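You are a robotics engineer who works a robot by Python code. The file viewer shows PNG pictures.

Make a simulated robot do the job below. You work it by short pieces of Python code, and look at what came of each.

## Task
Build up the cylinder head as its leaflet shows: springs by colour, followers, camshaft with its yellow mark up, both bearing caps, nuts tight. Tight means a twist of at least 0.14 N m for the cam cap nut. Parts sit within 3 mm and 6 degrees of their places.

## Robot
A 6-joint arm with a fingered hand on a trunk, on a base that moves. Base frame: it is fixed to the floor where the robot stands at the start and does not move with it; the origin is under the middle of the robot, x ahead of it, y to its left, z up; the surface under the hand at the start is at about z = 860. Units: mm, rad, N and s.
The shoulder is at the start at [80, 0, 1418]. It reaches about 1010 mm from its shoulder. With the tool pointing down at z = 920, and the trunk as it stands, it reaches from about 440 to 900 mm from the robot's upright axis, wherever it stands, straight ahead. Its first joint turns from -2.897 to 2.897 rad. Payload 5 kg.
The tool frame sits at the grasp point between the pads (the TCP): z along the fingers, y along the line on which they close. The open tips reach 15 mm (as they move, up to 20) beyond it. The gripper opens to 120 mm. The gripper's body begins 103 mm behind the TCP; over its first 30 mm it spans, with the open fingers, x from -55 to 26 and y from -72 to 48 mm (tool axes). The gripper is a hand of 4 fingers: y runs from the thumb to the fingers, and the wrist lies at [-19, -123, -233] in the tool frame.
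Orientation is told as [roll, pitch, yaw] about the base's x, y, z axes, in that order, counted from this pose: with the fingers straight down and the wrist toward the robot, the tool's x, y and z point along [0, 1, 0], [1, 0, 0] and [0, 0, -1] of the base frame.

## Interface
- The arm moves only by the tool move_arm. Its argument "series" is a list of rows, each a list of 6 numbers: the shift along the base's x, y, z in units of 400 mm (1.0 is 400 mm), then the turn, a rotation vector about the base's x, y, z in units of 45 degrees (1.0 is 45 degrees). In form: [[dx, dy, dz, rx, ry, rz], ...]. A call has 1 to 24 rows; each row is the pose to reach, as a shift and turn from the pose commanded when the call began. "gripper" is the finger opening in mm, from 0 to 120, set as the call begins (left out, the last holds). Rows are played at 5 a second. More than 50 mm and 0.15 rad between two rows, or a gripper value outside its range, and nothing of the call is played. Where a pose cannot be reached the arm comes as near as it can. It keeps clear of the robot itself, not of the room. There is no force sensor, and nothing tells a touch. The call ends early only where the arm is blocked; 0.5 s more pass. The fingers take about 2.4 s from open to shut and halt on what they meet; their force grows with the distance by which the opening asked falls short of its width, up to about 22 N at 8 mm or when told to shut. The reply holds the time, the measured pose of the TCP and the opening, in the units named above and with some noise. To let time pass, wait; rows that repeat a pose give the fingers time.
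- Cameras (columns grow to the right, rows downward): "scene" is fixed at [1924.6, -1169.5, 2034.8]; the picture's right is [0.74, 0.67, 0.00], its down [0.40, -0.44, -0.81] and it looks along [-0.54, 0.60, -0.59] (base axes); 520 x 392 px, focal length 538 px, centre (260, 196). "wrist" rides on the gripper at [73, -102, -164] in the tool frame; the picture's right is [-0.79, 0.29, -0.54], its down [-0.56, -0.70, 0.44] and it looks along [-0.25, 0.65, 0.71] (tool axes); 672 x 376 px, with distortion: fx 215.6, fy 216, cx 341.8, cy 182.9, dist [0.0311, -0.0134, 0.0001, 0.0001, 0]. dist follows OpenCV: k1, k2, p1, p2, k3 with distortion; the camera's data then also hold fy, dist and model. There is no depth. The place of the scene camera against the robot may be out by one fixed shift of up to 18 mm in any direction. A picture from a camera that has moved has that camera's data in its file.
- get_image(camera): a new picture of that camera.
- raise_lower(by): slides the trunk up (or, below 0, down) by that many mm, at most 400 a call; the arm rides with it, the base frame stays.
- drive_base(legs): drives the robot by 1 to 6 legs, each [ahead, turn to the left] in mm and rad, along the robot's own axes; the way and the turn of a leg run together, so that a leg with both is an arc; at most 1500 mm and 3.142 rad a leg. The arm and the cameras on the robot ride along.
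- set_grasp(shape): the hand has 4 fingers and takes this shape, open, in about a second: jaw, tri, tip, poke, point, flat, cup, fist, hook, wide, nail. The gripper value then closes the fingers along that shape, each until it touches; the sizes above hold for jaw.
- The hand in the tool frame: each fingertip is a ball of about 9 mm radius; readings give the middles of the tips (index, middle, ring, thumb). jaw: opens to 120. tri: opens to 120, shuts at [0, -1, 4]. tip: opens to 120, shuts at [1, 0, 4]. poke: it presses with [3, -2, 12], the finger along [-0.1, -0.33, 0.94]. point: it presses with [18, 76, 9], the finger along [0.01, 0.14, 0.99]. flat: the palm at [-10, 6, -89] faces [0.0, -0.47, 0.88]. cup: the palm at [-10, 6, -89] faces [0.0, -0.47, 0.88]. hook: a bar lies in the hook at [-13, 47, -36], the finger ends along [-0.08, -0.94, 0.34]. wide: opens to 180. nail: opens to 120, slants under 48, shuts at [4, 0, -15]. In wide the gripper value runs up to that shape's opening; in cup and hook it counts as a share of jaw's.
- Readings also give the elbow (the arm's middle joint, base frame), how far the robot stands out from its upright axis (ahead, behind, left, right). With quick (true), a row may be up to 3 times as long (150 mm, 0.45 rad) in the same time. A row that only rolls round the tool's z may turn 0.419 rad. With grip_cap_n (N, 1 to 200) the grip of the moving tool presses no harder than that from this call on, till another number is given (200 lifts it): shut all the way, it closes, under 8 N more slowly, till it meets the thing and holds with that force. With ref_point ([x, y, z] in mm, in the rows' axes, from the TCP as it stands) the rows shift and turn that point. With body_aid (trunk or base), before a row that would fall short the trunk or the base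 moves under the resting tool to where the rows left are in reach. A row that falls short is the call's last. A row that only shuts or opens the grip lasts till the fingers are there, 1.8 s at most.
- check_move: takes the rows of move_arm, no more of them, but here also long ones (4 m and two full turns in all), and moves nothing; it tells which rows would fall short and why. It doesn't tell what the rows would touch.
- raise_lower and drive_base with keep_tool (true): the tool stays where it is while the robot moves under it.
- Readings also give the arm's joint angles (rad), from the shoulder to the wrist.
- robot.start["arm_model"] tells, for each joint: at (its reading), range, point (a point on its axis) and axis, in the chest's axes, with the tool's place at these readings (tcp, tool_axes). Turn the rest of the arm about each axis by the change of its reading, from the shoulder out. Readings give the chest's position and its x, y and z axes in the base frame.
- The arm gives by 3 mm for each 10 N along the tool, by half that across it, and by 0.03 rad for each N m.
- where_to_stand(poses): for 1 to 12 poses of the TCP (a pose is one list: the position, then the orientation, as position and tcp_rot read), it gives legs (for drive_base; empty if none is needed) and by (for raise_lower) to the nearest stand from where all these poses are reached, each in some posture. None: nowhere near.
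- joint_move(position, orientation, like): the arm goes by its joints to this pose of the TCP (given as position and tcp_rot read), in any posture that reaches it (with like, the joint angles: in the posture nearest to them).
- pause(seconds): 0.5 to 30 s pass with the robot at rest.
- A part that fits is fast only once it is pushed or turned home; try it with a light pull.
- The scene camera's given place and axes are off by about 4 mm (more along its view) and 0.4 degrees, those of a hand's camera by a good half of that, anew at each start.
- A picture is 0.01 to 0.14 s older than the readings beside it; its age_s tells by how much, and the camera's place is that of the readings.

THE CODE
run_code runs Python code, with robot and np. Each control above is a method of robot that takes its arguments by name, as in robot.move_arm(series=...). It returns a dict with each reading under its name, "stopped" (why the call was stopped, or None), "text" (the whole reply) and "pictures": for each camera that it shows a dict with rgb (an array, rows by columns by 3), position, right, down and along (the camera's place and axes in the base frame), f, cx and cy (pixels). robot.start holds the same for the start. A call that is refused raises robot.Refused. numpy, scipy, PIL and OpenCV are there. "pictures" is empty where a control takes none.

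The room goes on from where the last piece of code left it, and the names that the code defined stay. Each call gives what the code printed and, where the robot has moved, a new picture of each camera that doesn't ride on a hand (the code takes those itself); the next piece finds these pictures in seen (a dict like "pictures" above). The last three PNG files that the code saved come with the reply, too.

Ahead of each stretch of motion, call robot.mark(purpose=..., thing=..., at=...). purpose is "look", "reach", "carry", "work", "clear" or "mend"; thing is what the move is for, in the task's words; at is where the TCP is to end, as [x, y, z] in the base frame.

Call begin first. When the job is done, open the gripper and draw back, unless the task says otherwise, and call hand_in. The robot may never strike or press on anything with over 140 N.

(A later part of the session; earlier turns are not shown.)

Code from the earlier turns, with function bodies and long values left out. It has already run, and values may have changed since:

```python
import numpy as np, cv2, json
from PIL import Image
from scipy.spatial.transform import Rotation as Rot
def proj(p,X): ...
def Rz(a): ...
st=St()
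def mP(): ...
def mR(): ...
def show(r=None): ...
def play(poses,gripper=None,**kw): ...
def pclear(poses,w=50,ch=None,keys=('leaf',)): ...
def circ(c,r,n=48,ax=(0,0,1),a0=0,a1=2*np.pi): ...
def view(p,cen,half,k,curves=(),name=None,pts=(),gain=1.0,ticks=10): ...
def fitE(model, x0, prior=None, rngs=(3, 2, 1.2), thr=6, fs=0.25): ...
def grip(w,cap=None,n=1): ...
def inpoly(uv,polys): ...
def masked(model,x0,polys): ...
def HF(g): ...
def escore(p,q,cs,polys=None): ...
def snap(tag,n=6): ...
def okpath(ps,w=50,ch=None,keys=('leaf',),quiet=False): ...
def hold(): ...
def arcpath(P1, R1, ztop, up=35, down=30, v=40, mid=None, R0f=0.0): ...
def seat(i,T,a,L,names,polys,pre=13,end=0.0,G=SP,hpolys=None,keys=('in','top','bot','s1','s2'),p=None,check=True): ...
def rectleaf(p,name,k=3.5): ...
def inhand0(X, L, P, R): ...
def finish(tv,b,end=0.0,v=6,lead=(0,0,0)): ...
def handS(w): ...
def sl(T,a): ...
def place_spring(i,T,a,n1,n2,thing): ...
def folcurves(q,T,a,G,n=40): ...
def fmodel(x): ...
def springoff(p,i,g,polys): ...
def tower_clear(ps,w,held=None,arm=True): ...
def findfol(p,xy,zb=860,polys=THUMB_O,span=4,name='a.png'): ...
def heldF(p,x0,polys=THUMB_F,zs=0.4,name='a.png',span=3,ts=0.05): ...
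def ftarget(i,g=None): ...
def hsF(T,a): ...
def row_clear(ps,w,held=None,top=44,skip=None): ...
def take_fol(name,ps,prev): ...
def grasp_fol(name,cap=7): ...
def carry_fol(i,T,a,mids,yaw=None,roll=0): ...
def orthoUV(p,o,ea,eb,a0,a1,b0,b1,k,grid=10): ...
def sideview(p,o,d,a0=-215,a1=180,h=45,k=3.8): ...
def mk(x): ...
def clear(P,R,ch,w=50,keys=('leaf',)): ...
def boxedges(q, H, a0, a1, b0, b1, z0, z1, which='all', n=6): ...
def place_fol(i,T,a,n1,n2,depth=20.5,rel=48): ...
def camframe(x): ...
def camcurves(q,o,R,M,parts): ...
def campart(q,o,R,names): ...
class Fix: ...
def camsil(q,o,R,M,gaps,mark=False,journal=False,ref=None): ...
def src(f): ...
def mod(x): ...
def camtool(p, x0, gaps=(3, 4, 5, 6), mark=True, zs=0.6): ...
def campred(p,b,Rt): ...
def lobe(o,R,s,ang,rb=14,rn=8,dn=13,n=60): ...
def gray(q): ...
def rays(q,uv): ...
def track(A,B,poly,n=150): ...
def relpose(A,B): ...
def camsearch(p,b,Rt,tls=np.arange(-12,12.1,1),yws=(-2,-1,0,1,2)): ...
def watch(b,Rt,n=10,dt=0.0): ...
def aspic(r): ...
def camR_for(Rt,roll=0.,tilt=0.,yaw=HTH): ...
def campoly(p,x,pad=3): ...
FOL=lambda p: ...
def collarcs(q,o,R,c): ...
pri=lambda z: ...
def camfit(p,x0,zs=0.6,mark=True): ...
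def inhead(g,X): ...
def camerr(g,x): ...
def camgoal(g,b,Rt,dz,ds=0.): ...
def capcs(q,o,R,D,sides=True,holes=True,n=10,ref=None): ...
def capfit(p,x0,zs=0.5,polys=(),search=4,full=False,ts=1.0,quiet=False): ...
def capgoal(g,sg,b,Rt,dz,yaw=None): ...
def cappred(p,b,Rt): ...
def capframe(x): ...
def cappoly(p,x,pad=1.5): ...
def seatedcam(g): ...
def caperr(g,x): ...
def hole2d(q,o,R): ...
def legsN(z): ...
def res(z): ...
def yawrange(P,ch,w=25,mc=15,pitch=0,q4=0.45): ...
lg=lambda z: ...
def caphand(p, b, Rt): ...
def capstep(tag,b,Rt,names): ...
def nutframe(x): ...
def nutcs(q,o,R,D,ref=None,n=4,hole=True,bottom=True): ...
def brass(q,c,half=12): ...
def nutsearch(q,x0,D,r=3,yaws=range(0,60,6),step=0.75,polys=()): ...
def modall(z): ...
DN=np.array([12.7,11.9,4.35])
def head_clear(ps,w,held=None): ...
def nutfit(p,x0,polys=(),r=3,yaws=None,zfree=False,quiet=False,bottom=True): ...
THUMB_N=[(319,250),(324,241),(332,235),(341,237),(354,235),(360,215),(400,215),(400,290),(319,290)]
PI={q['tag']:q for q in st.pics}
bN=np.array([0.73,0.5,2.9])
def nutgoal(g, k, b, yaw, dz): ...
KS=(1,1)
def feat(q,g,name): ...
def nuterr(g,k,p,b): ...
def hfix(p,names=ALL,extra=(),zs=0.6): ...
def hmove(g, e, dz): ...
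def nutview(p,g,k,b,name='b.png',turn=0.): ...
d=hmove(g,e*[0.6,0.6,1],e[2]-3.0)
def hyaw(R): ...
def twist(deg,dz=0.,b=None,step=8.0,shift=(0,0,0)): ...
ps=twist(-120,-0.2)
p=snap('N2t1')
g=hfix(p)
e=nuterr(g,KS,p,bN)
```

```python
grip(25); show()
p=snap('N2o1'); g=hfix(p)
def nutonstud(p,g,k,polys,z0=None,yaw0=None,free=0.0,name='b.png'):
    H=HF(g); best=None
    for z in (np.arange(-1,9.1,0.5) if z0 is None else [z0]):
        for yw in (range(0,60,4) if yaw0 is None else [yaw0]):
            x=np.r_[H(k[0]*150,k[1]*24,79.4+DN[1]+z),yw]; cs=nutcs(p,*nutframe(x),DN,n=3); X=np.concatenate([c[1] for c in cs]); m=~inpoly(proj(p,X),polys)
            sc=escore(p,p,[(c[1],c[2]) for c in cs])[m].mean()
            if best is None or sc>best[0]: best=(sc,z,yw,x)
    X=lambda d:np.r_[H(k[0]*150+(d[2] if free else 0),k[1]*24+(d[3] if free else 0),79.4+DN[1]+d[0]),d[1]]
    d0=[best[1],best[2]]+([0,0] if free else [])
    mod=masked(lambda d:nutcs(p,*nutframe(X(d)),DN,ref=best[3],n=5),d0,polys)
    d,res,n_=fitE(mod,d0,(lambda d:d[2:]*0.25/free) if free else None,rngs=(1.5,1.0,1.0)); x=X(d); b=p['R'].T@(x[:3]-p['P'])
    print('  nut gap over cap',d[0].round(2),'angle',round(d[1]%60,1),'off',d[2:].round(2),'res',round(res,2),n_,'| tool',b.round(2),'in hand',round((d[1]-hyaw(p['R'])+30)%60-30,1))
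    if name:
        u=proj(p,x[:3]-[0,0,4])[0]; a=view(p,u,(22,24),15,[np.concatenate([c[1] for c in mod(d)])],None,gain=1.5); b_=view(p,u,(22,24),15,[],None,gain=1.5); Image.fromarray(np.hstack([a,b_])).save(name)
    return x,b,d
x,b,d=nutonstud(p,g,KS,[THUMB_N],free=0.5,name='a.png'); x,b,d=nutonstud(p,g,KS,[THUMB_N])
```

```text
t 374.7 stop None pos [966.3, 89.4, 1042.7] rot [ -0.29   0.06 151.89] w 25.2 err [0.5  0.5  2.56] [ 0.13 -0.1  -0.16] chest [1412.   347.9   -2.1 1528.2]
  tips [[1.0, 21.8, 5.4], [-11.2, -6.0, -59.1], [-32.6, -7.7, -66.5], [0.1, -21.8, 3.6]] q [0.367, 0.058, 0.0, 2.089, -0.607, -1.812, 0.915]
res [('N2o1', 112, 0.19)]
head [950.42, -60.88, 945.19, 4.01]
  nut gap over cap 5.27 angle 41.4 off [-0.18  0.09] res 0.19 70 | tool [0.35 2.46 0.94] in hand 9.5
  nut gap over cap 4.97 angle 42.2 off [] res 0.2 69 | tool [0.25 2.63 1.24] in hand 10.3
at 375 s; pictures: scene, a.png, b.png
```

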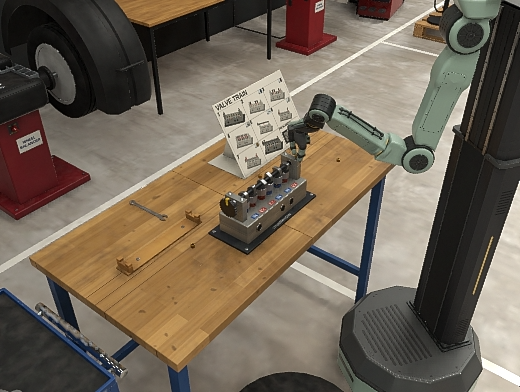

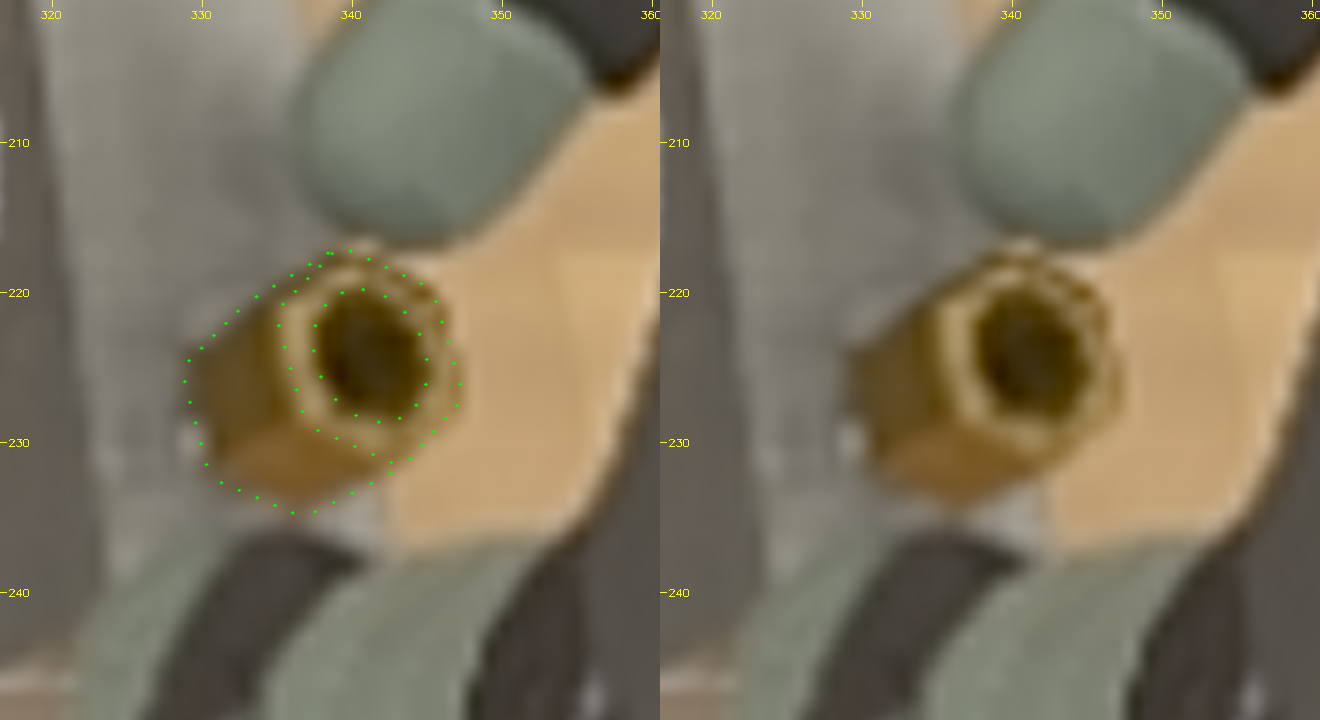

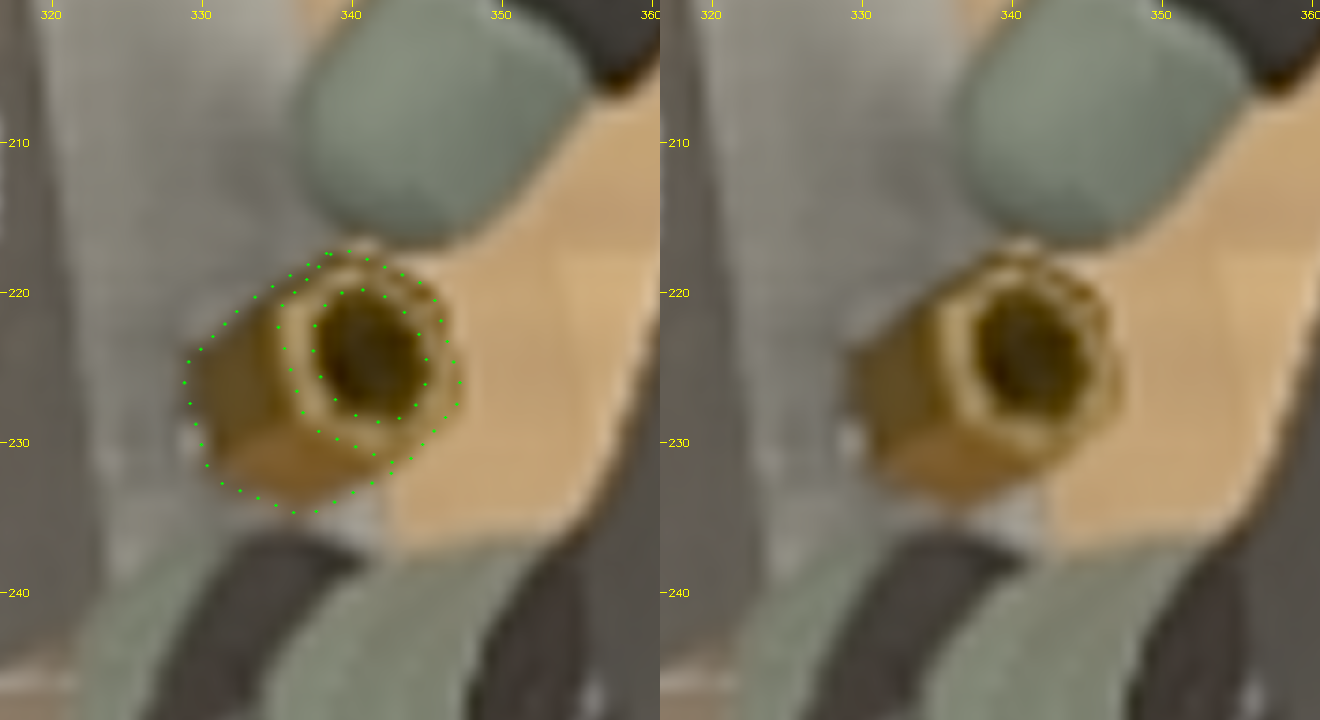

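```python
BT=np.array([0.5,0.0,1.5])     # where the nut's top should sit in the hand
def centre_cmd(b): return st.P+mR()@(b-BT)
CE=centre_cmd(b); print('end centre',CE,st.P)
CS=PI['N2in']['cP'].copy() if 'N2in' in PI else [q for q in st.pics if q['tag']=='N2in'][-1]['cP'].copy()
CS[2]=CE[2]; print('start centre',CS)
def swing(deg,Pend,fast=15.0):
    # quick roll about the tool's own axis, the shift in the slow rows at both ends
    slow=[3.5,8.0]; mid=abs(deg)-2*sum(slow); k=int(np.ceil(mid/fast)); st_=slow+[mid/k]*k+slow[::-1]; a=np.cumsum(st_)*np.sign(deg)
    f=[0.2,0.5]+[0.5]*k+[0.85,1.0]
    return [(st.P+(np.array(Pend)-st.P)*t,st.R@Rot.from_rotvec([0,0,-np.radians(x)]).as_matrix()) for x,t in zip(a,f)]
ps=swing(120,CS); print(okpath(ps,25),hyaw(ps[-1][1]))
t0=st.last['time']; play(ps); show()
p=snap('N2s2'); g=hfix(p); x,b,d=nutonstud(p,g,KS,[THUMB_N])
```

```text
end centre [ 963.59   90.36 1040.41] [ 965.8    88.9  1040.14]
start centre [ 964.2    89.28 1040.41]
rows 11 clear 75 q4min 1.88 q6min -1.91 maxdq 0.28
True 272.04856929772245
t 377.3 stop None pos [965.9, 90.5, 1042.9] rot [  0.    -0.11 -88.06] w 25.1 err [1.7  1.22 2.49] [-0.21  0.08 -0.11] chest [1412.2  348.    -2.1 1528.2]
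  tips [[1.0, 21.8, 5.4], [-11.6, -5.0, -55.9], [-32.8, -8.6, -65.4], [0.1, -21.8, 3.6]] q [0.89, 0.209, 0.0, 1.89, 0.689, -1.918, -1.148]
res [('N2s2', 190, 0.2)]
head [953.43, -61.23, 946.49, 4.05]
  nut gap over cap 4.0 angle 36.7 off [] res 0.24 59 | tool [0.87 0.44 1.11] in hand 4.7
at 377 s; pictures: scene, b.png
```

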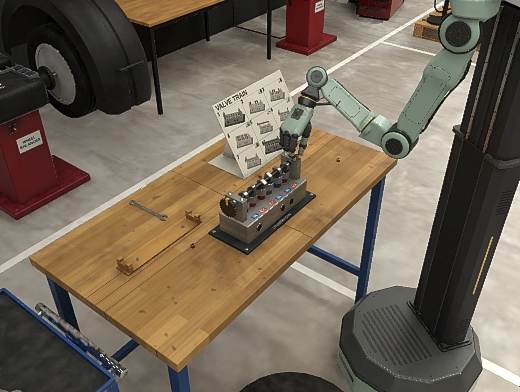

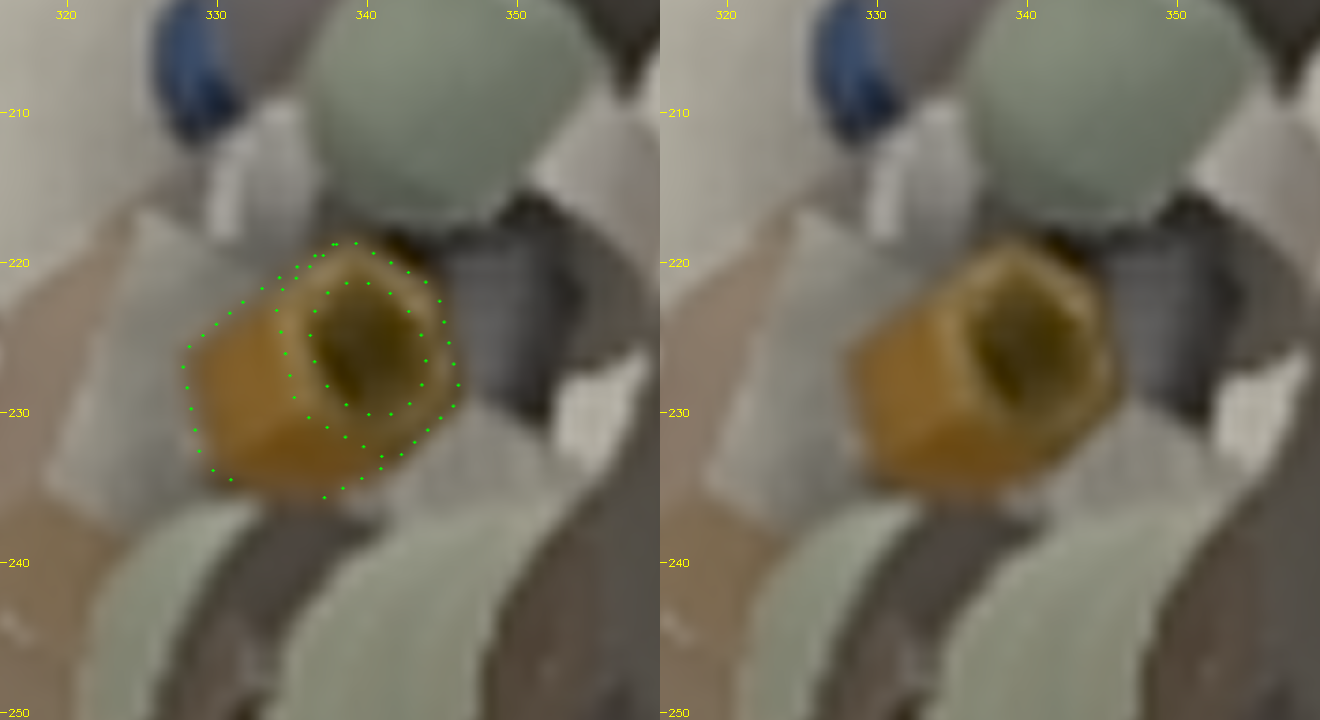

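```python
CS=centre_cmd(b); 
def stroke(deg,Pend,cap=12,tag='t'):
    grip(0,cap=cap)
    ps=twist(-deg,0,b=np.zeros(3),shift=np.array(Pend)-st.P); assert min(pclear(ps,12))>0
    play(ps); t=np.array(st.last['fingertips']); print('  turned: tips',t[0],t[3],'w',st.last['gripper_width'],'yaw err',round((hyaw(mR())-hyaw(st.R)+180)%360-180,2),'err',(mP()-st.P).round(1))
    return snap(tag)
ph=stroke(120,CE+[0,0,-0.5],tag='N2t2')
grip(25)
p=snap('N2o2'); g=hfix(p); x,b,d=nutonstud(p,g,KS,[THUMB_N]); print('abs z',x[2].round(2))
view(ph,(335,228),(26,28),13,[],'a.png',gain=1.5)
```

```text
turned: tips [ 1.7 11.5  6.4] [  0.  -14.8   3.4] w 5.6 yaw err -0.21 err [1.3 1.9 2.9]
res [('N2o2', 113, 0.2)]
head [952.57, -60.62, 944.92, 3.99]
  nut gap over cap 4.63 angle 40.0 off [] res 0.22 62 | tool [ 0.46 -0.22  0.75] in hand 8.0
abs z 1040.85
at 384 s; pictures: scene, b.png, a.png
```

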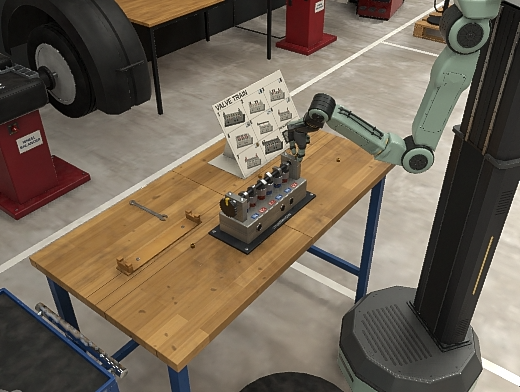

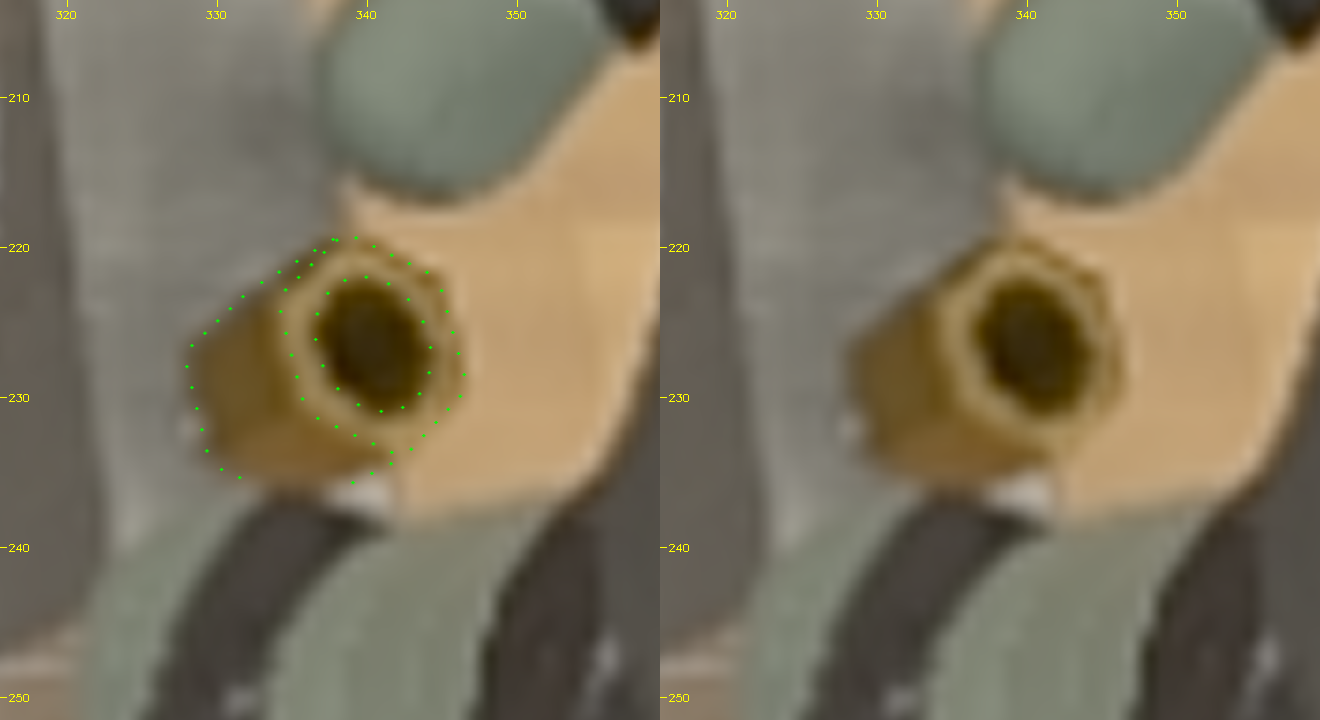

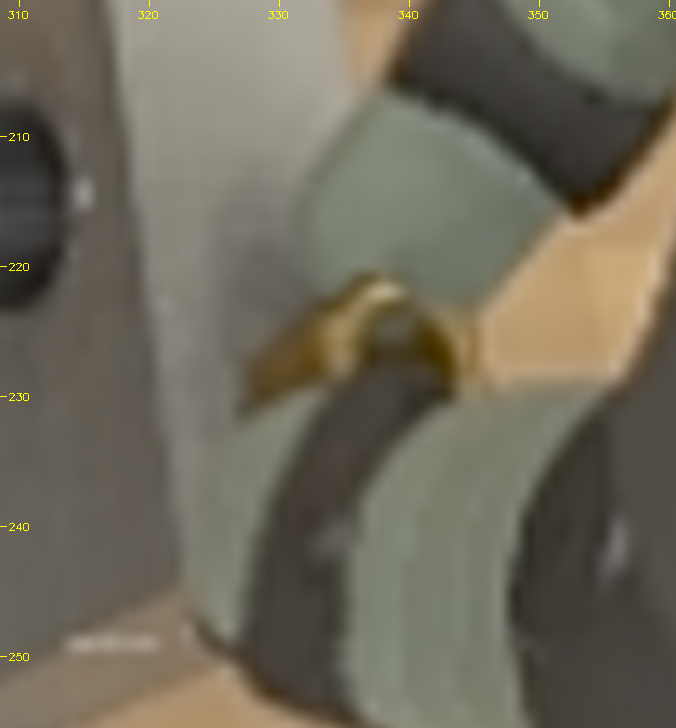

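```python
import io,contextlib
def quiet(f,*a,**k):
    with contextlib.redirect_stdout(io.StringIO()): return f(*a,**k)
class NS: pass
def measure(tag,k,name=None,z0=None):
    p=snap(tag,4); g=quiet(hfix,p); x,b,d=quiet(nutonstud,p,g,k,[THUMB_N],name=name,z0=z0)
    cap=p['P'][2]-(g['hz']+79.4)
    print(f"  {tag}: gap {d[0]:.2f} top z {x[2]:.2f} angle {d[1]%60:.1f} tool {b.round(2)} in hand {(d[1]-hyaw(p['R'])+30)%60-30:.1f} TCP over cap {cap:.1f}")
    return p,g,x,b,d
def cycle(S,cap=12,deg=120,drop=0.42):
    # from the open hand at the end of a stroke: swing back, pinch, turn, open
    S.i+=1; S.CS[2]=S.CE[2]+S.dz
    play(swing(deg,S.CS)); p,g,x,b,d=measure(f'{S.nm}s{S.i}',S.k); S.CS=st.P+mR()@(b-S.BT); S.dz=S.CS[2]-S.CE[2]
    S.ph=stroke(deg,S.CE-[0,0,drop],cap=cap,tag=f'{S.nm}t{S.i}'); grip(25)
    p,g,x,b,d=measure(f'{S.nm}o{S.i}',S.k,name='b.png'); S.CE=st.P+mR()@(b-S.BT); S.log.append((S.i,d[0],x[2],d[1]%60)); S.d=d; S.x=x
S=NS(); S.nm='N2'; S.k=KS; S.i=2; S.BT=np.array([0.5,0,1.3]); S.CE=st.P+mR()@(b-S.BT); S.CS=CS.copy(); S.dz=0.; S.log=[(1,4.97,1041.46,42.2),(2,4.63,1040.85,40.0)]
for _ in range(3): cycle(S)
print(np.round(S.log,2)); show()
```

```text
N2s3: gap 3.69 top z 1040.92 angle 37.7 tool [-0.36 -0.78  1.18] in hand 5.7 TCP over cap 16.8
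  turned: tips [ 2.  11.9  4.8] [  0.2 -15.6   3.7] w 9.5 yaw err -0.44 err [ 1.  -1.2  2. ]
  N2o3: gap 4.33 top z 1040.71 angle 40.1 tool [ 0.99 -0.54  0.5 ] in hand 8.2 TCP over cap 16.7
  N2s4: gap 3.22 top z 1040.25 angle 40.6 tool [ 0.16 -0.03  1.65] in hand 8.6 TCP over cap 16.8
  turned: tips [ 1.6 12.5  4.1] [ -0.3 -14.5   3.7] w 8.3 yaw err -0.33 err [1.7 2.  1.3]
  N2o4: gap 3.58 top z 1039.69 angle 40.2 tool [0.66 0.6  1.81] in hand 8.4 TCP over cap 17.3
  N2s5: gap 3.16 top z 1039.90 angle 38.2 tool [ 2.02  0.07 -0.4 ] in hand 6.3 TCP over cap 14.7
  turned: tips [ 1.6 12.6  3.7] [ -2.3 -13.7   2.7] w 8.6 yaw err -0.04 err [ 2.1 -0.2  3.3]
  N2o5: gap 3.53 top z 1040.16 angle 46.9 tool [-0.3   0.15  1.84] in hand 15.0 TCP over cap 17.3
[[   1.      4.97 1041.46   42.2 ]
 [   2.      4.63 1040.85   40.  ]
 [   3.      4.33 1040.71   40.1 ]
 [   4.      3.58 1039.69   40.2 ]
 [   5.      3.53 1040.16   46.86]]
t 413.4 stop None pos [965.7, 90.2, 1042.0] rot [  0.11  -0.06 151.89] w 26.1 err [2.26 0.44 2.52] [ 0.05  0.15 -0.16] chest [1412.9  348.1   -2.1 1527.1]
  tips [[0.9, 22.4, 4.4], [-11.2, -3.6, -57.1], [-33.0, -9.2, -66.3], [-1.4, -22.5, 3.8]] q [0.372, 0.058, 0.0, 2.084, -0.602, -1.803, 0.915]
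at 413 s; pictures: scene, b.png
```

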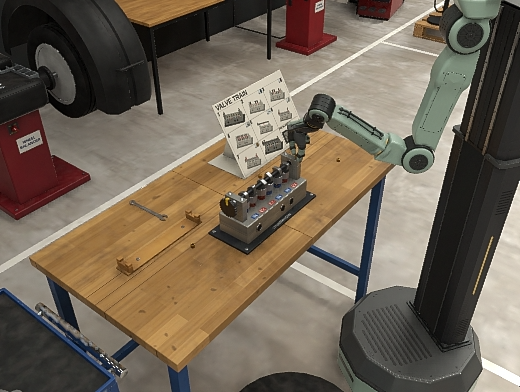

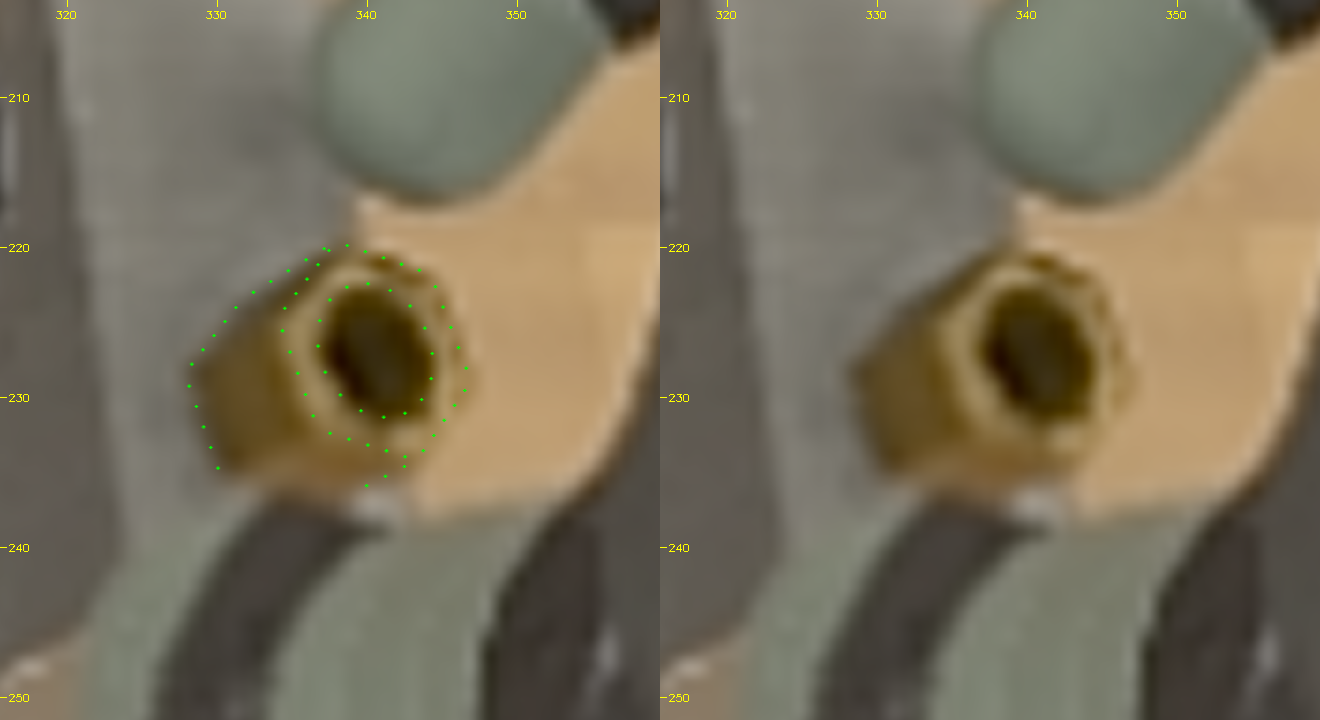

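```python
def ideal(p,x,BT): # command that would put the nut top at BT, and the command height for TCP-over-nut zero
    return p['cP']+p['R']@(p['R'].T@(x[:3]-p['P'])-BT)
def cycle(S,cap=12,deg=120,drop=0.41):
    # from the open hand at the end of a stroke: swing back, pinch, turn, open
    S.i+=1
    def tgt(L,ahead):
        A=np.array(L[-4:]); return np.r_[A[:,:2].mean(0),np.mean([a[2]-(S.turn-a[3])/120*drop for a in A])-ahead+S.lift]
    play(swing(deg,tgt(S.Ls,0))); p,g,x,b,d=measure(f'{S.nm}s{S.i}',S.k); S.Ls.append(np.r_[ideal(p,x,S.BT),S.turn]); S.ps=p
    S.ph=stroke(deg,tgt(S.Le,drop*deg/120),cap=cap,tag=f'{S.nm}t{S.i}'); grip(25); S.turn+=deg
    p,g,x,b,d=measure(f'{S.nm}o{S.i}',S.k,name='b.png'); S.Le.append(np.r_[ideal(p,x,S.BT),S.turn]); S.log.append((S.i,d[0],x[2],d[1]%60)); S.d=d; S.x=x; S.p=p
PI={q['tag']:q for q in st.pics}
S.turn=600; S.lift=0.; S.Ls=[]; S.Le=[]
for i,bs,be in [(3,[-0.36,-0.78,1.18],[0.99,-0.54,0.5]),(4,[0.16,-0.03,1.65],[0.66,0.6,1.81]),(5,[2.02,0.07,-0.4],[-0.3,0.15,1.84])]:
    q=PI[f'N2s{i}']; S.Ls.append(np.r_[q['cP']+q['R']@(bs-S.BT),120*(i-1)]); q=PI[f'N2o{i}']; S.Le.append(np.r_[q['cP']+q['R']@(be-S.BT),120*i])
print(np.round(S.Ls,1),np.round(S.Le,1))
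for _ in range(3):
    cycle(S)
    if len(S.log)>3 and S.log[-1][1]>S.log[-3][1]-0.15: print('no progress'); break
print(np.round(S.log,2)); show()
view(S.ph,(335,228),(26,28),13,[],'a.png',gain=1.5)
```

```text
[[ 963.7   89.6 1040.6  240. ]
 [ 963.4   89.6 1040.6  360. ]
 [ 964.9   89.6 1041.4  480. ]] [[ 964.    89.6 1040.8  360. ]
 [ 963.4   89.8 1039.9  480. ]
 [ 963.7   90.5 1038.9  600. ]]
  N2s6: gap 2.70 top z 1040.01 angle 42.3 tool [ 0.74 -0.21  1.99] in hand 10.1 TCP over cap 16.6
  turned: tips [ 1.5 12.5  4.1] [ -0.4 -14.1   3.6] w 9.6 yaw err -0.21 err [2.7 0.5 2.7]
  N2o6: gap 3.11 top z 1039.96 angle 43.1 tool [1.07 0.03 1.84] in hand 11.2 TCP over cap 16.9
  N2s7: gap 2.22 top z 1039.52 angle 42.4 tool [1.43 0.38 2.18] in hand 10.2 TCP over cap 16.3
  turned: tips [ 1.4 13.   5.4] [ -1.  -13.3   2.4] w 7.9 yaw err -0.39 err [3.1 0.6 3.1]
  N2o7: gap 2.88 top z 1039.68 angle 43.6 tool [0.08 0.06 1.02] in hand 11.6 TCP over cap 15.8
  N2s8: gap 1.82 top z 1039.59 angle 38.9 tool [0.75 0.56 2.91] in hand 6.6 TCP over cap 16.6
  turned: tips [ 3.1 12.8  4.8] [  0.  -14.6   4. ] w 6.2 yaw err -0.1 err [0.9 1.2 3.9]
  N2o8: gap 1.22 top z 1036.88 angle 43.7 tool [-0.39 -0.94  2.32] in hand 11.5 TCP over cap 15.4
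[[   1.      4.97 1041.46   42.2 ]
 [   2.      4.63 1040.85   40.  ]
 [   3.      4.33 1040.71   40.1 ]
 [   4.      3.58 1039.69   40.2 ]
 [   5.      3.53 1040.16   46.86]
 [   6.      3.11 1039.96   43.11]
 [   7.      2.88 1039.68   43.57]
 [   8.      1.22 1036.88   43.69]]
t 442.2 stop None pos [965.0, 89.5, 1039.2] rot [  0.17  -0.06 152.18] w 23.1 err [ 1.42 -0.5   1.18] [-0.01  0.18  0.13] chest [1413.5  348.    -2.1 1527.9]
  tips [[2.2, 20.6, 5.3], [-11.2, -5.2, -56.5], [-32.7, -8.4, -65.8], [0.3, -22.7, 4.1]] q [0.377, 0.056, 0.0, 2.084, -0.597, -1.794, 0.913]
at 442 s; pictures: scene, b.png, a.png
```

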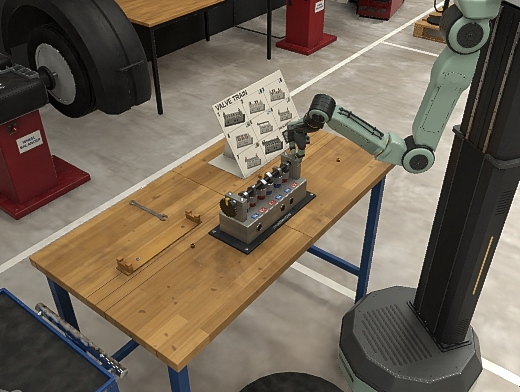

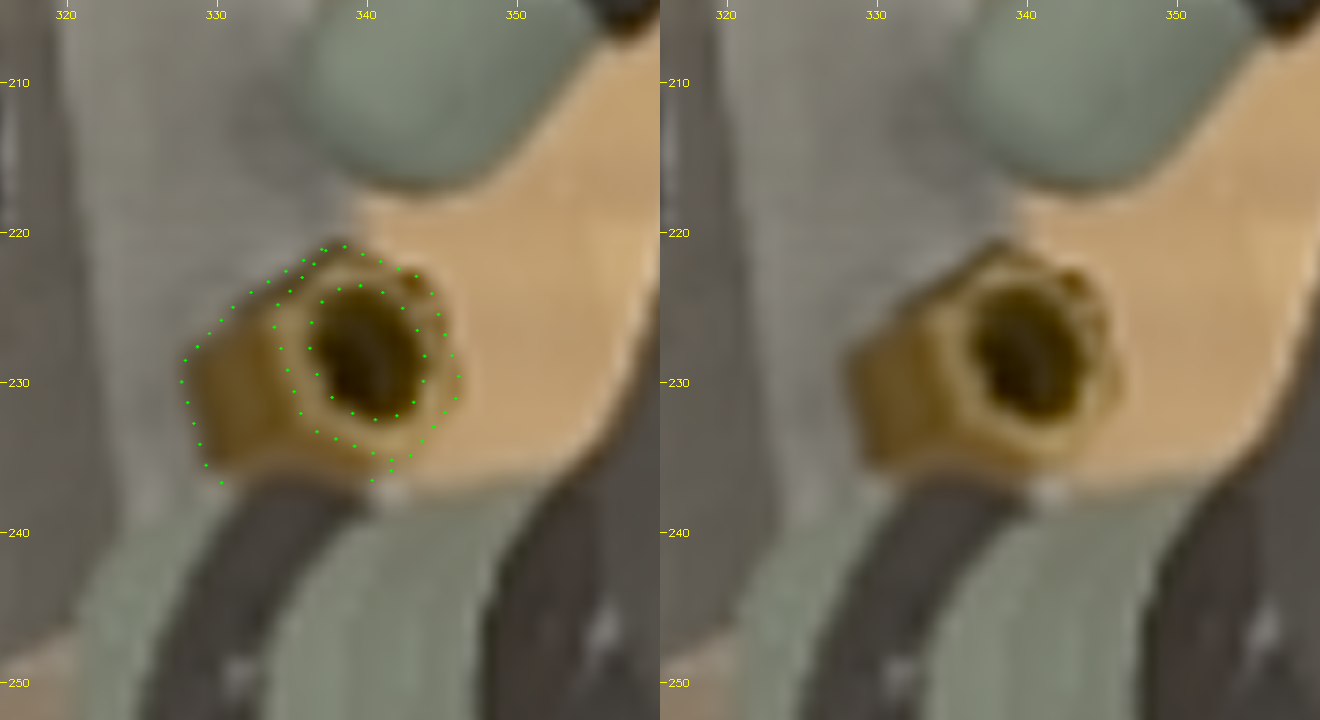

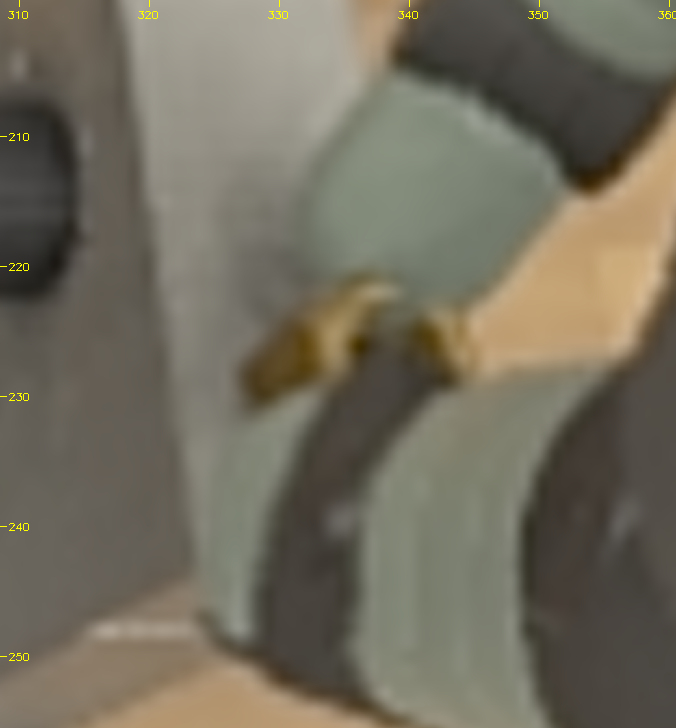

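```python
PI={q['tag']:q for q in st.pics}
zo=[(PI[t]['cP'][2]-v) for t,v in [('N2s3',16.8),('N2o3',16.7),('N2s4',16.8),('N2o4',17.3),('N2s5',14.7),('N2o5',17.3),('N2s6',16.6),('N2o6',16.9),('N2s7',16.3),('N2o7',15.8),('N2s8',16.6),('N2o8',15.4)]]
print(np.round(zo,1)); 
def cycle(S,cap=12,deg=120,drop=0.39):
    # from the open hand at the end of a stroke: swing back, pinch, turn, open
    S.i+=1
    def tgt(L,ahead):
        A=np.array(L[-5:]); return np.r_[A[:,:2].mean(0),max(np.mean([a[2]-(S.turn-a[3])/120*drop for a in A])-ahead,S.floor)]
    play(swing(deg,tgt(S.Ls,0))); p,g,x,b,d=measure(f'{S.nm}s{S.i}',S.k); S.Ls.append(np.r_[ideal(p,x,S.BT),S.turn]); S.ps=p; S.ds=d
    S.ph=stroke(deg,tgt(S.Le,drop*deg/120),cap=cap,tag=f'{S.nm}t{S.i}'); grip(25); S.turn+=deg
    p,g,x,b,d=measure(f'{S.nm}o{S.i}',S.k,name='b.png'); S.Le.append(np.r_[ideal(p,x,S.BT),S.turn]); S.log.append((S.i,d[0],x[2],d[1]%60)); S.d=d; S.x=x; S.p=p
    return (d[1]-hyaw(p['R'])+30)%60-30
S.floor=np.mean(zo)+14.6
for _ in range(3):
    a=cycle(S,cap=200)
    if abs(a-10)>8: print('angle changed'); break
print(np.round(S.log,2)); show()
view(S.ph,(335,228),(26,28),13,[],'a.png',gain=1.5)
```

```text
[1023.7 1023.3 1024.2 1023.1 1025.  1022.2 1023.4 1022.2 1023.1 1022.7 1022.3 1022.6]
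  N2s9: gap 1.55 top z 1038.55 angle 41.9 tool [0.9  0.43 1.55] in hand 10.1 TCP over cap 15.0
  turned: tips [ 5.  11.   5.1] [  1.7 -15.1   2.9] w 6.6 yaw err -0.16 err [2.9 2.2 3. ]
  N2o9: gap 1.90 top z 1038.96 angle 43.8 tool [-0.33 -1.35  2.44] in hand 11.7 TCP over cap 16.2
  N2s10: gap 1.72 top z 1038.69 angle 41.5 tool [ 0.69 -0.77  0.61] in hand 9.7 TCP over cap 14.2
  turned: tips [ 2.  11.3  4.8] [ -0.5 -14.1   3.6] w 6.9 yaw err -0.1 err [1.3 1.3 2.1]
  N2o10: gap 0.83 top z 1037.55 angle 41.4 tool [0.46 0.49 2.44] in hand 9.4 TCP over cap 15.2
  N2s11: gap 0.33 top z 1037.78 angle 39.6 tool [-0.14  0.95  2.12] in hand 7.6 TCP over cap 14.3
  turned: tips [ 6.4 11.8  4. ] [  1.5 -13.7   2.8] w 10.4 yaw err -0.62 err [3.3 1.5 1.9]
  N2o11: gap 0.35 top z 1036.98 angle 46.6 tool [0.49 0.57 3.42] in hand 14.8 TCP over cap 15.7
[[   1.      4.97 1041.46   42.2 ]
 [   2.      4.63 1040.85   40.  ]
 [   3.      4.33 1040.71   40.1 ]
 [   4.      3.58 1039.69   40.2 ]
 [   5.      3.53 1040.16   46.86]
 [   6.      3.11 1039.96   43.11]
 [   7.      2.88 1039.68   43.57]
 [   8.      1.22 1036.88   43.69]
 [   9.      1.9  1038.96   43.84]
 [  10.      0.83 1037.55   41.42]
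 [  11.      0.35 1036.98   46.58]]
t 470.6 stop None pos [967.2, 90.6, 1040.4] rot [  0.11  -0.17 151.78] w 22.3 err [2.95 0.47 2.64] [ 0.1   0.25 -0.27] chest [1413.3  346.9   -2.1 1528. ]
  tips [[2.1, 21.7, 5.5], [-11.4, -5.6, -57.1], [-32.9, -8.2, -66.3], [0.0, -22.0, 4.2]] q [0.372, 0.056, 0.0, 2.084, -0.604, -1.799, 0.918]
at 471 s; pictures: scene, b.png, a.png
```

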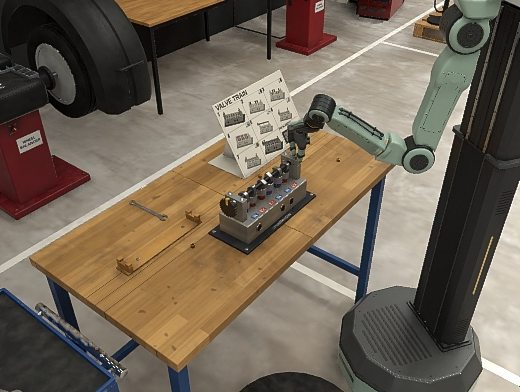

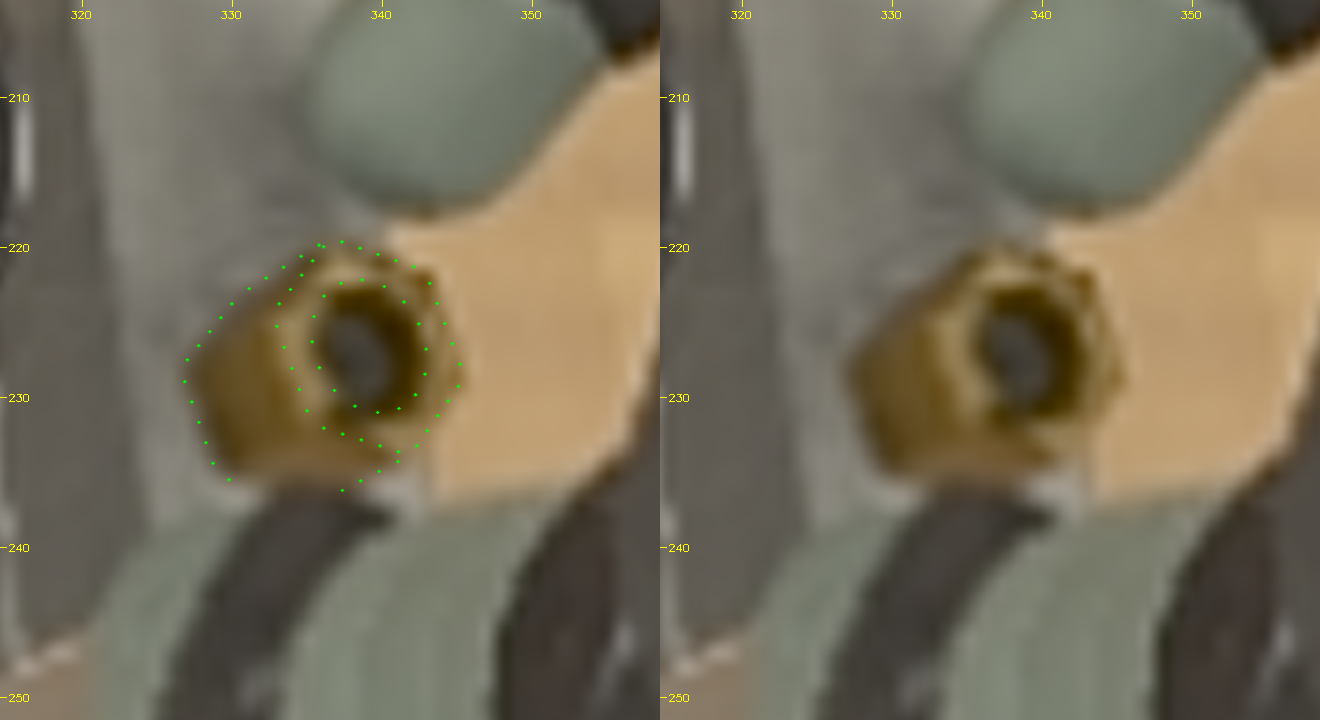

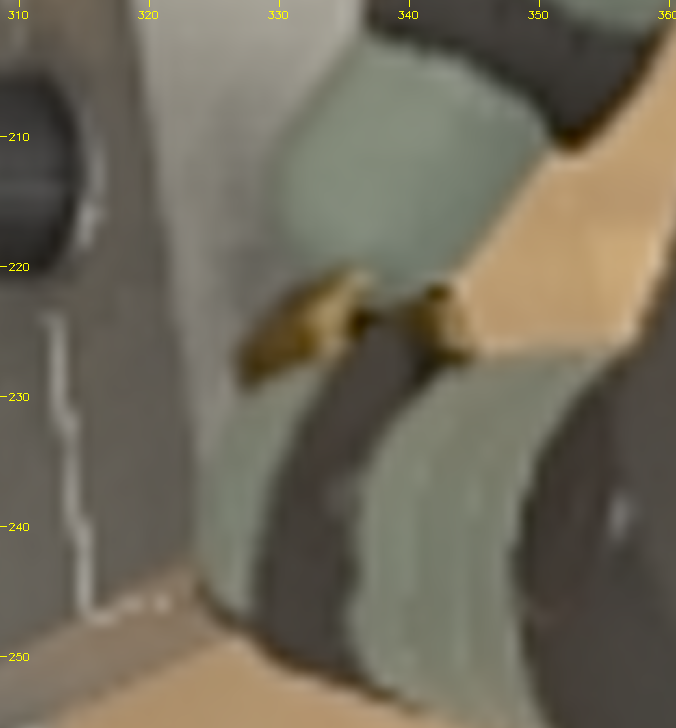

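```python
def tgt(S,L,ahead=0,drop=0.39):
    A=np.array(L[-5:]); return np.r_[A[:,:2].mean(0),max(np.mean([a[2]-(S.turn-a[3])/120*drop for a in A])-ahead,S.floor)]
S.i+=1
play(swing(120,tgt(S,S.Ls))); p,g,x,b,d=measure(f'{S.nm}s{S.i}',S.k,name='b.png'); S.Ls.append(np.r_[ideal(p,x,S.BT),S.turn])
grip(0,cap=200); Pe=tgt(S,S.Le); P0=st.P.copy()
ims=[]
def logp(tag):
    t=np.array(st.last['fingertips']); print(tag,'tips',t[0],t[3],'w',st.last['gripper_width'],'yaw',round(hyaw(mR()),2),'yaw err',round((hyaw(mR())-hyaw(st.R)+180)%360-180,2),'err',(mP()-st.P).round(1))
    q=snap(tag,4); ims.append(view(q,(338,226),(22,26),10,[],None,gain=1.5)); return q
logp('N2c12')
for j in range(3):
    play(twist(-40,0,b=np.zeros(3),shift=P0+(Pe-P0)*(j+1)/3-st.P)); logp(f'N2t12_{j}')
grip(25); S.turn+=120
p,g,x,b,d=measure(f'{S.nm}o{S.i}',S.k,name='b.png'); S.Le.append(np.r_[ideal(p,x,S.BT),S.turn]); S.log.append((S.i,d[0],x[2],d[1]%60))
Image.fromarray(np.vstack([np.hstack(ims[:2]),np.hstack(ims[2:])])).save('a.png')
```

```text
N2s12: gap 0.33 top z 1037.21 angle 46.3 tool [ 0.8  -0.55  1.79] in hand 14.4 TCP over cap 14.0
N2c12 tips [ 1.9 12.2  4.9] [ -0.7 -13.7   3.2] w 9.3 yaw 271.71 yaw err -0.34 err [0.5 0.9 2.6]
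N2t12_0 tips [ 1.9 12.2  4.9] [ -0.7 -13.7   3.2] w 8.2 yaw 232.0 yaw err -0.05 err [0.9 1.  2.8]
N2t12_1 tips [ 1.9 12.2  4.9] [  3.3 -13.7   2.6] w 7.4 yaw 191.78 yaw err -0.27 err [ 0.3 -0.3  3.1]
N2t12_2 tips [ 2.9 11.7  5.5] [  1.4 -14.    1.7] w 7.4 yaw 151.95 yaw err -0.1 err [ 0.9 -0.   2.8]
  N2o12: gap 0.03 top z 1037.32 angle 24.0 tool [ 0.71 -0.06  3.28] in hand -8.0 TCP over cap 15.2
at 481 s; pictures: scene, b.png, a.png
```

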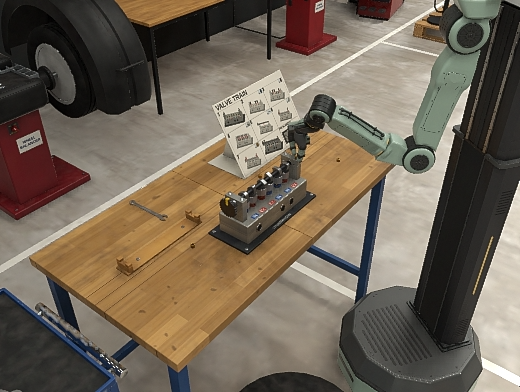

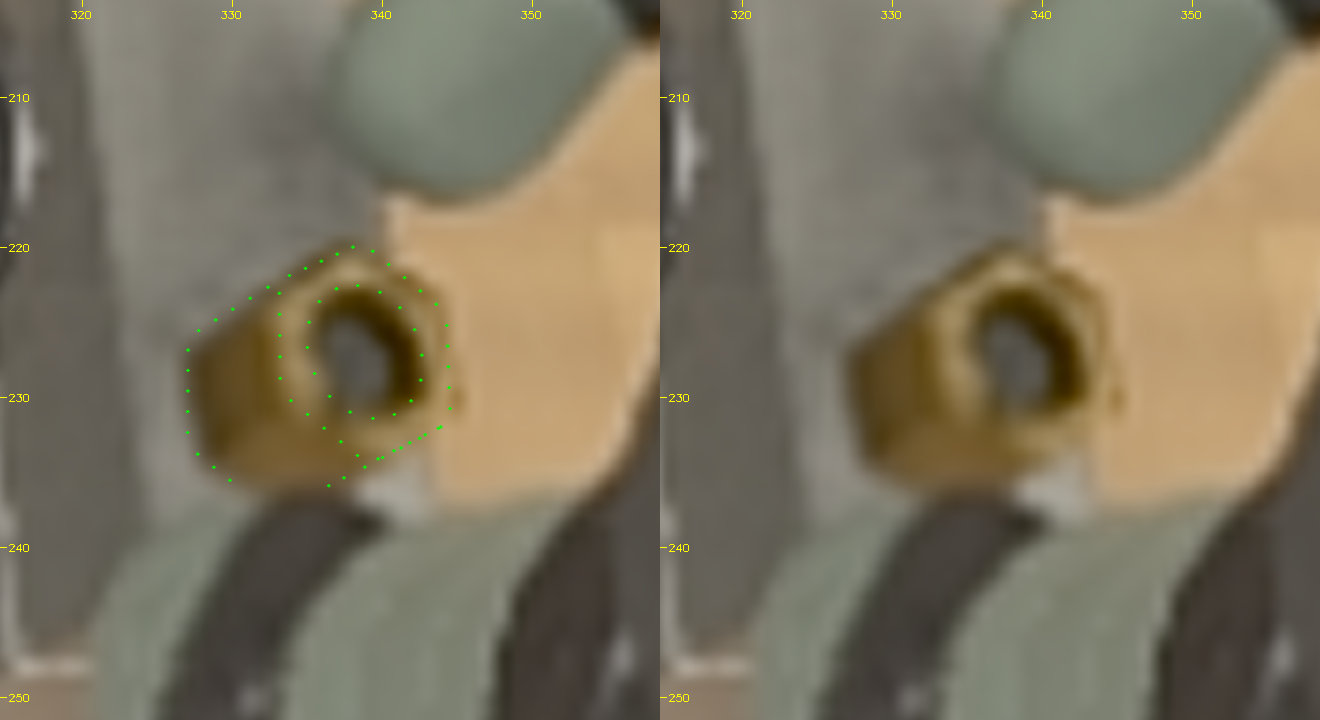

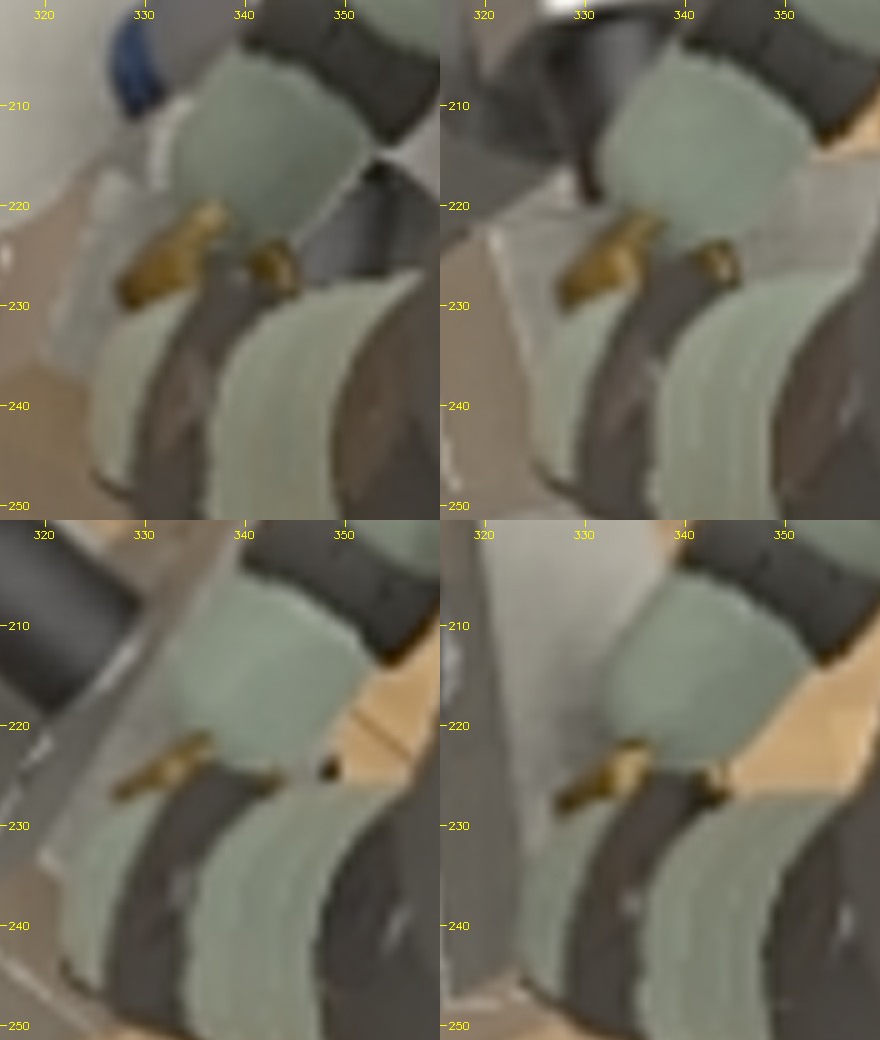

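```python
PI={q['tag']:q for q in st.pics}
def nutrender(q,x,box,ss=4):
    # area shares of top, hole, each side and background for the pixels of box
    o,R=nutframe(x); AF,Hh,rh=DN; rc=AF/np.sqrt(3); x0,y0,x1,y1=box; W,H_=(x1-x0)*ss,(y1-y0)*ss
    lab=np.zeros((H_,W),np.uint8); f=lambda X:np.round(((proj(q,X)-[x0-0.5,y0-0.5])*ss-0.5)*16).astype(np.int32)
    Vx=lambda k,z:o+R@[rc*np.cos(np.radians(60*k-30)),rc*np.sin(np.radians(60*k-30)),z]; c=R.T@(np.array(q['position'])-o)
    for k in range(6):
        if c@[np.cos(np.radians(60*k)),np.sin(np.radians(60*k)),0]>AF/2: cv2.fillConvexPoly(lab,f([Vx(k,0),Vx(k+1,0),Vx(k+1,-Hh),Vx(k,-Hh)]),3+k,8,4)
    cv2.fillConvexPoly(lab,f([Vx(k,0) for k in range(6)]),1,8,4); cv2.fillConvexPoly(lab,f(circ(o,rh,24,R[:,2])),2,8,4)
    return lab
def chroma(im): return (im[...,1]-im[...,2])/(im[...,0]+im[...,1]+im[...,2]+40)*255
def nutangle(q,x,polys,rng=range(0,60,2)):
    # score each angle by the edge strength along the outline, after refitting the place
    out=[]
    for a in rng:
        X=lambda d:np.r_[x[0]+d[0],x[1]+d[1],x[2],a]; ref=X([0,0])
        mod=masked(lambda d:nutcs(q,*nutframe(X(d)),DN,ref=ref,n=6),[0,0],polys)
        d,r,n=fitE(mod,[0,0],None,rngs=(1.2,))
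        cs=[c for c in masked(lambda d:nutcs(q,*nutframe(X(d)),DN,ref=ref,n=8,hole=False),d,polys)(d)]
        out.append(escore(q,q,[(c[1],c[2]) for c in cs]).mean())
    return np.array(out)
ims=[]
for t in ['N2o4','N2o7','N2o10','N2o11','N2o12','N2s11','N2s12']:
    q=PI[t]; g=quiet(hfix,q); x,b,d=quiet(nutonstud,q,g,KS,[THUMB_N],name=None)
    sc=nutangle(q,x,[THUMB_N]); k=np.argmax(np.convolve(np.r_[sc[-2:],sc,sc[:2]],[1,2,3,2,1],'valid')); print(t,round(d[1]%60,1),'best',2*k,sc.round(1)[::2])
    ims.append(view(q,x[:3]-[0,0,4],(13,13),13,[],None,gain=1.3,ticks=0))
ims.append(ims[-1]*0)
Image.fromarray(np.vstack([np.hstack(ims[:4]),np.hstack(ims[4:])])).save('a.png')
```

```text
N2o4 40.2 best 40 [17.  17.1 17.3 17.3 17.3 17.4 17.5 17.5 18.  18.5 18.7 18.3 17.7 17.2 17.2]
N2o7 43.6 best 42 [19.6 19.6 19.6 19.4 19.4 19.3 19.5 19.4 20.1 20.7 20.9 21.  20.8 20.4 20.1]
N2o10 41.4 best 46 [20.2 19.9 19.9 20.1 20.5 20.7 20.9 20.5 20.7 20.8 21.  21.2 21.2 20.8 20.5]
N2o11 46.6 best 22 [19.  18.9 19.  19.  19.1 19.3 19.2 17.9 18.3 18.7 18.6 18.7 18.8 18.9 19. ]
N2o12 24.0 best 22 [19.2 19.2 19.4 19.7 20.2 20.2 20.1 19.3 19.3 19.2 19.4 19.4 19.2 19.1 19.1]
N2s11 39.6 best 42 [13.2 13.  12.7 12.6 12.7 12.8 13.1 13.4 13.8 14.1 14.3 14.2 14.1 13.9 13.5]
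N2s12 46.3 best 46 [15.5 15.4 15.4 15.5 15.6 15.5 15.6 14.9 15.4 15.7 16.  16.  16.1 16.  15.6]
at 481 s; pictures: a.png
```

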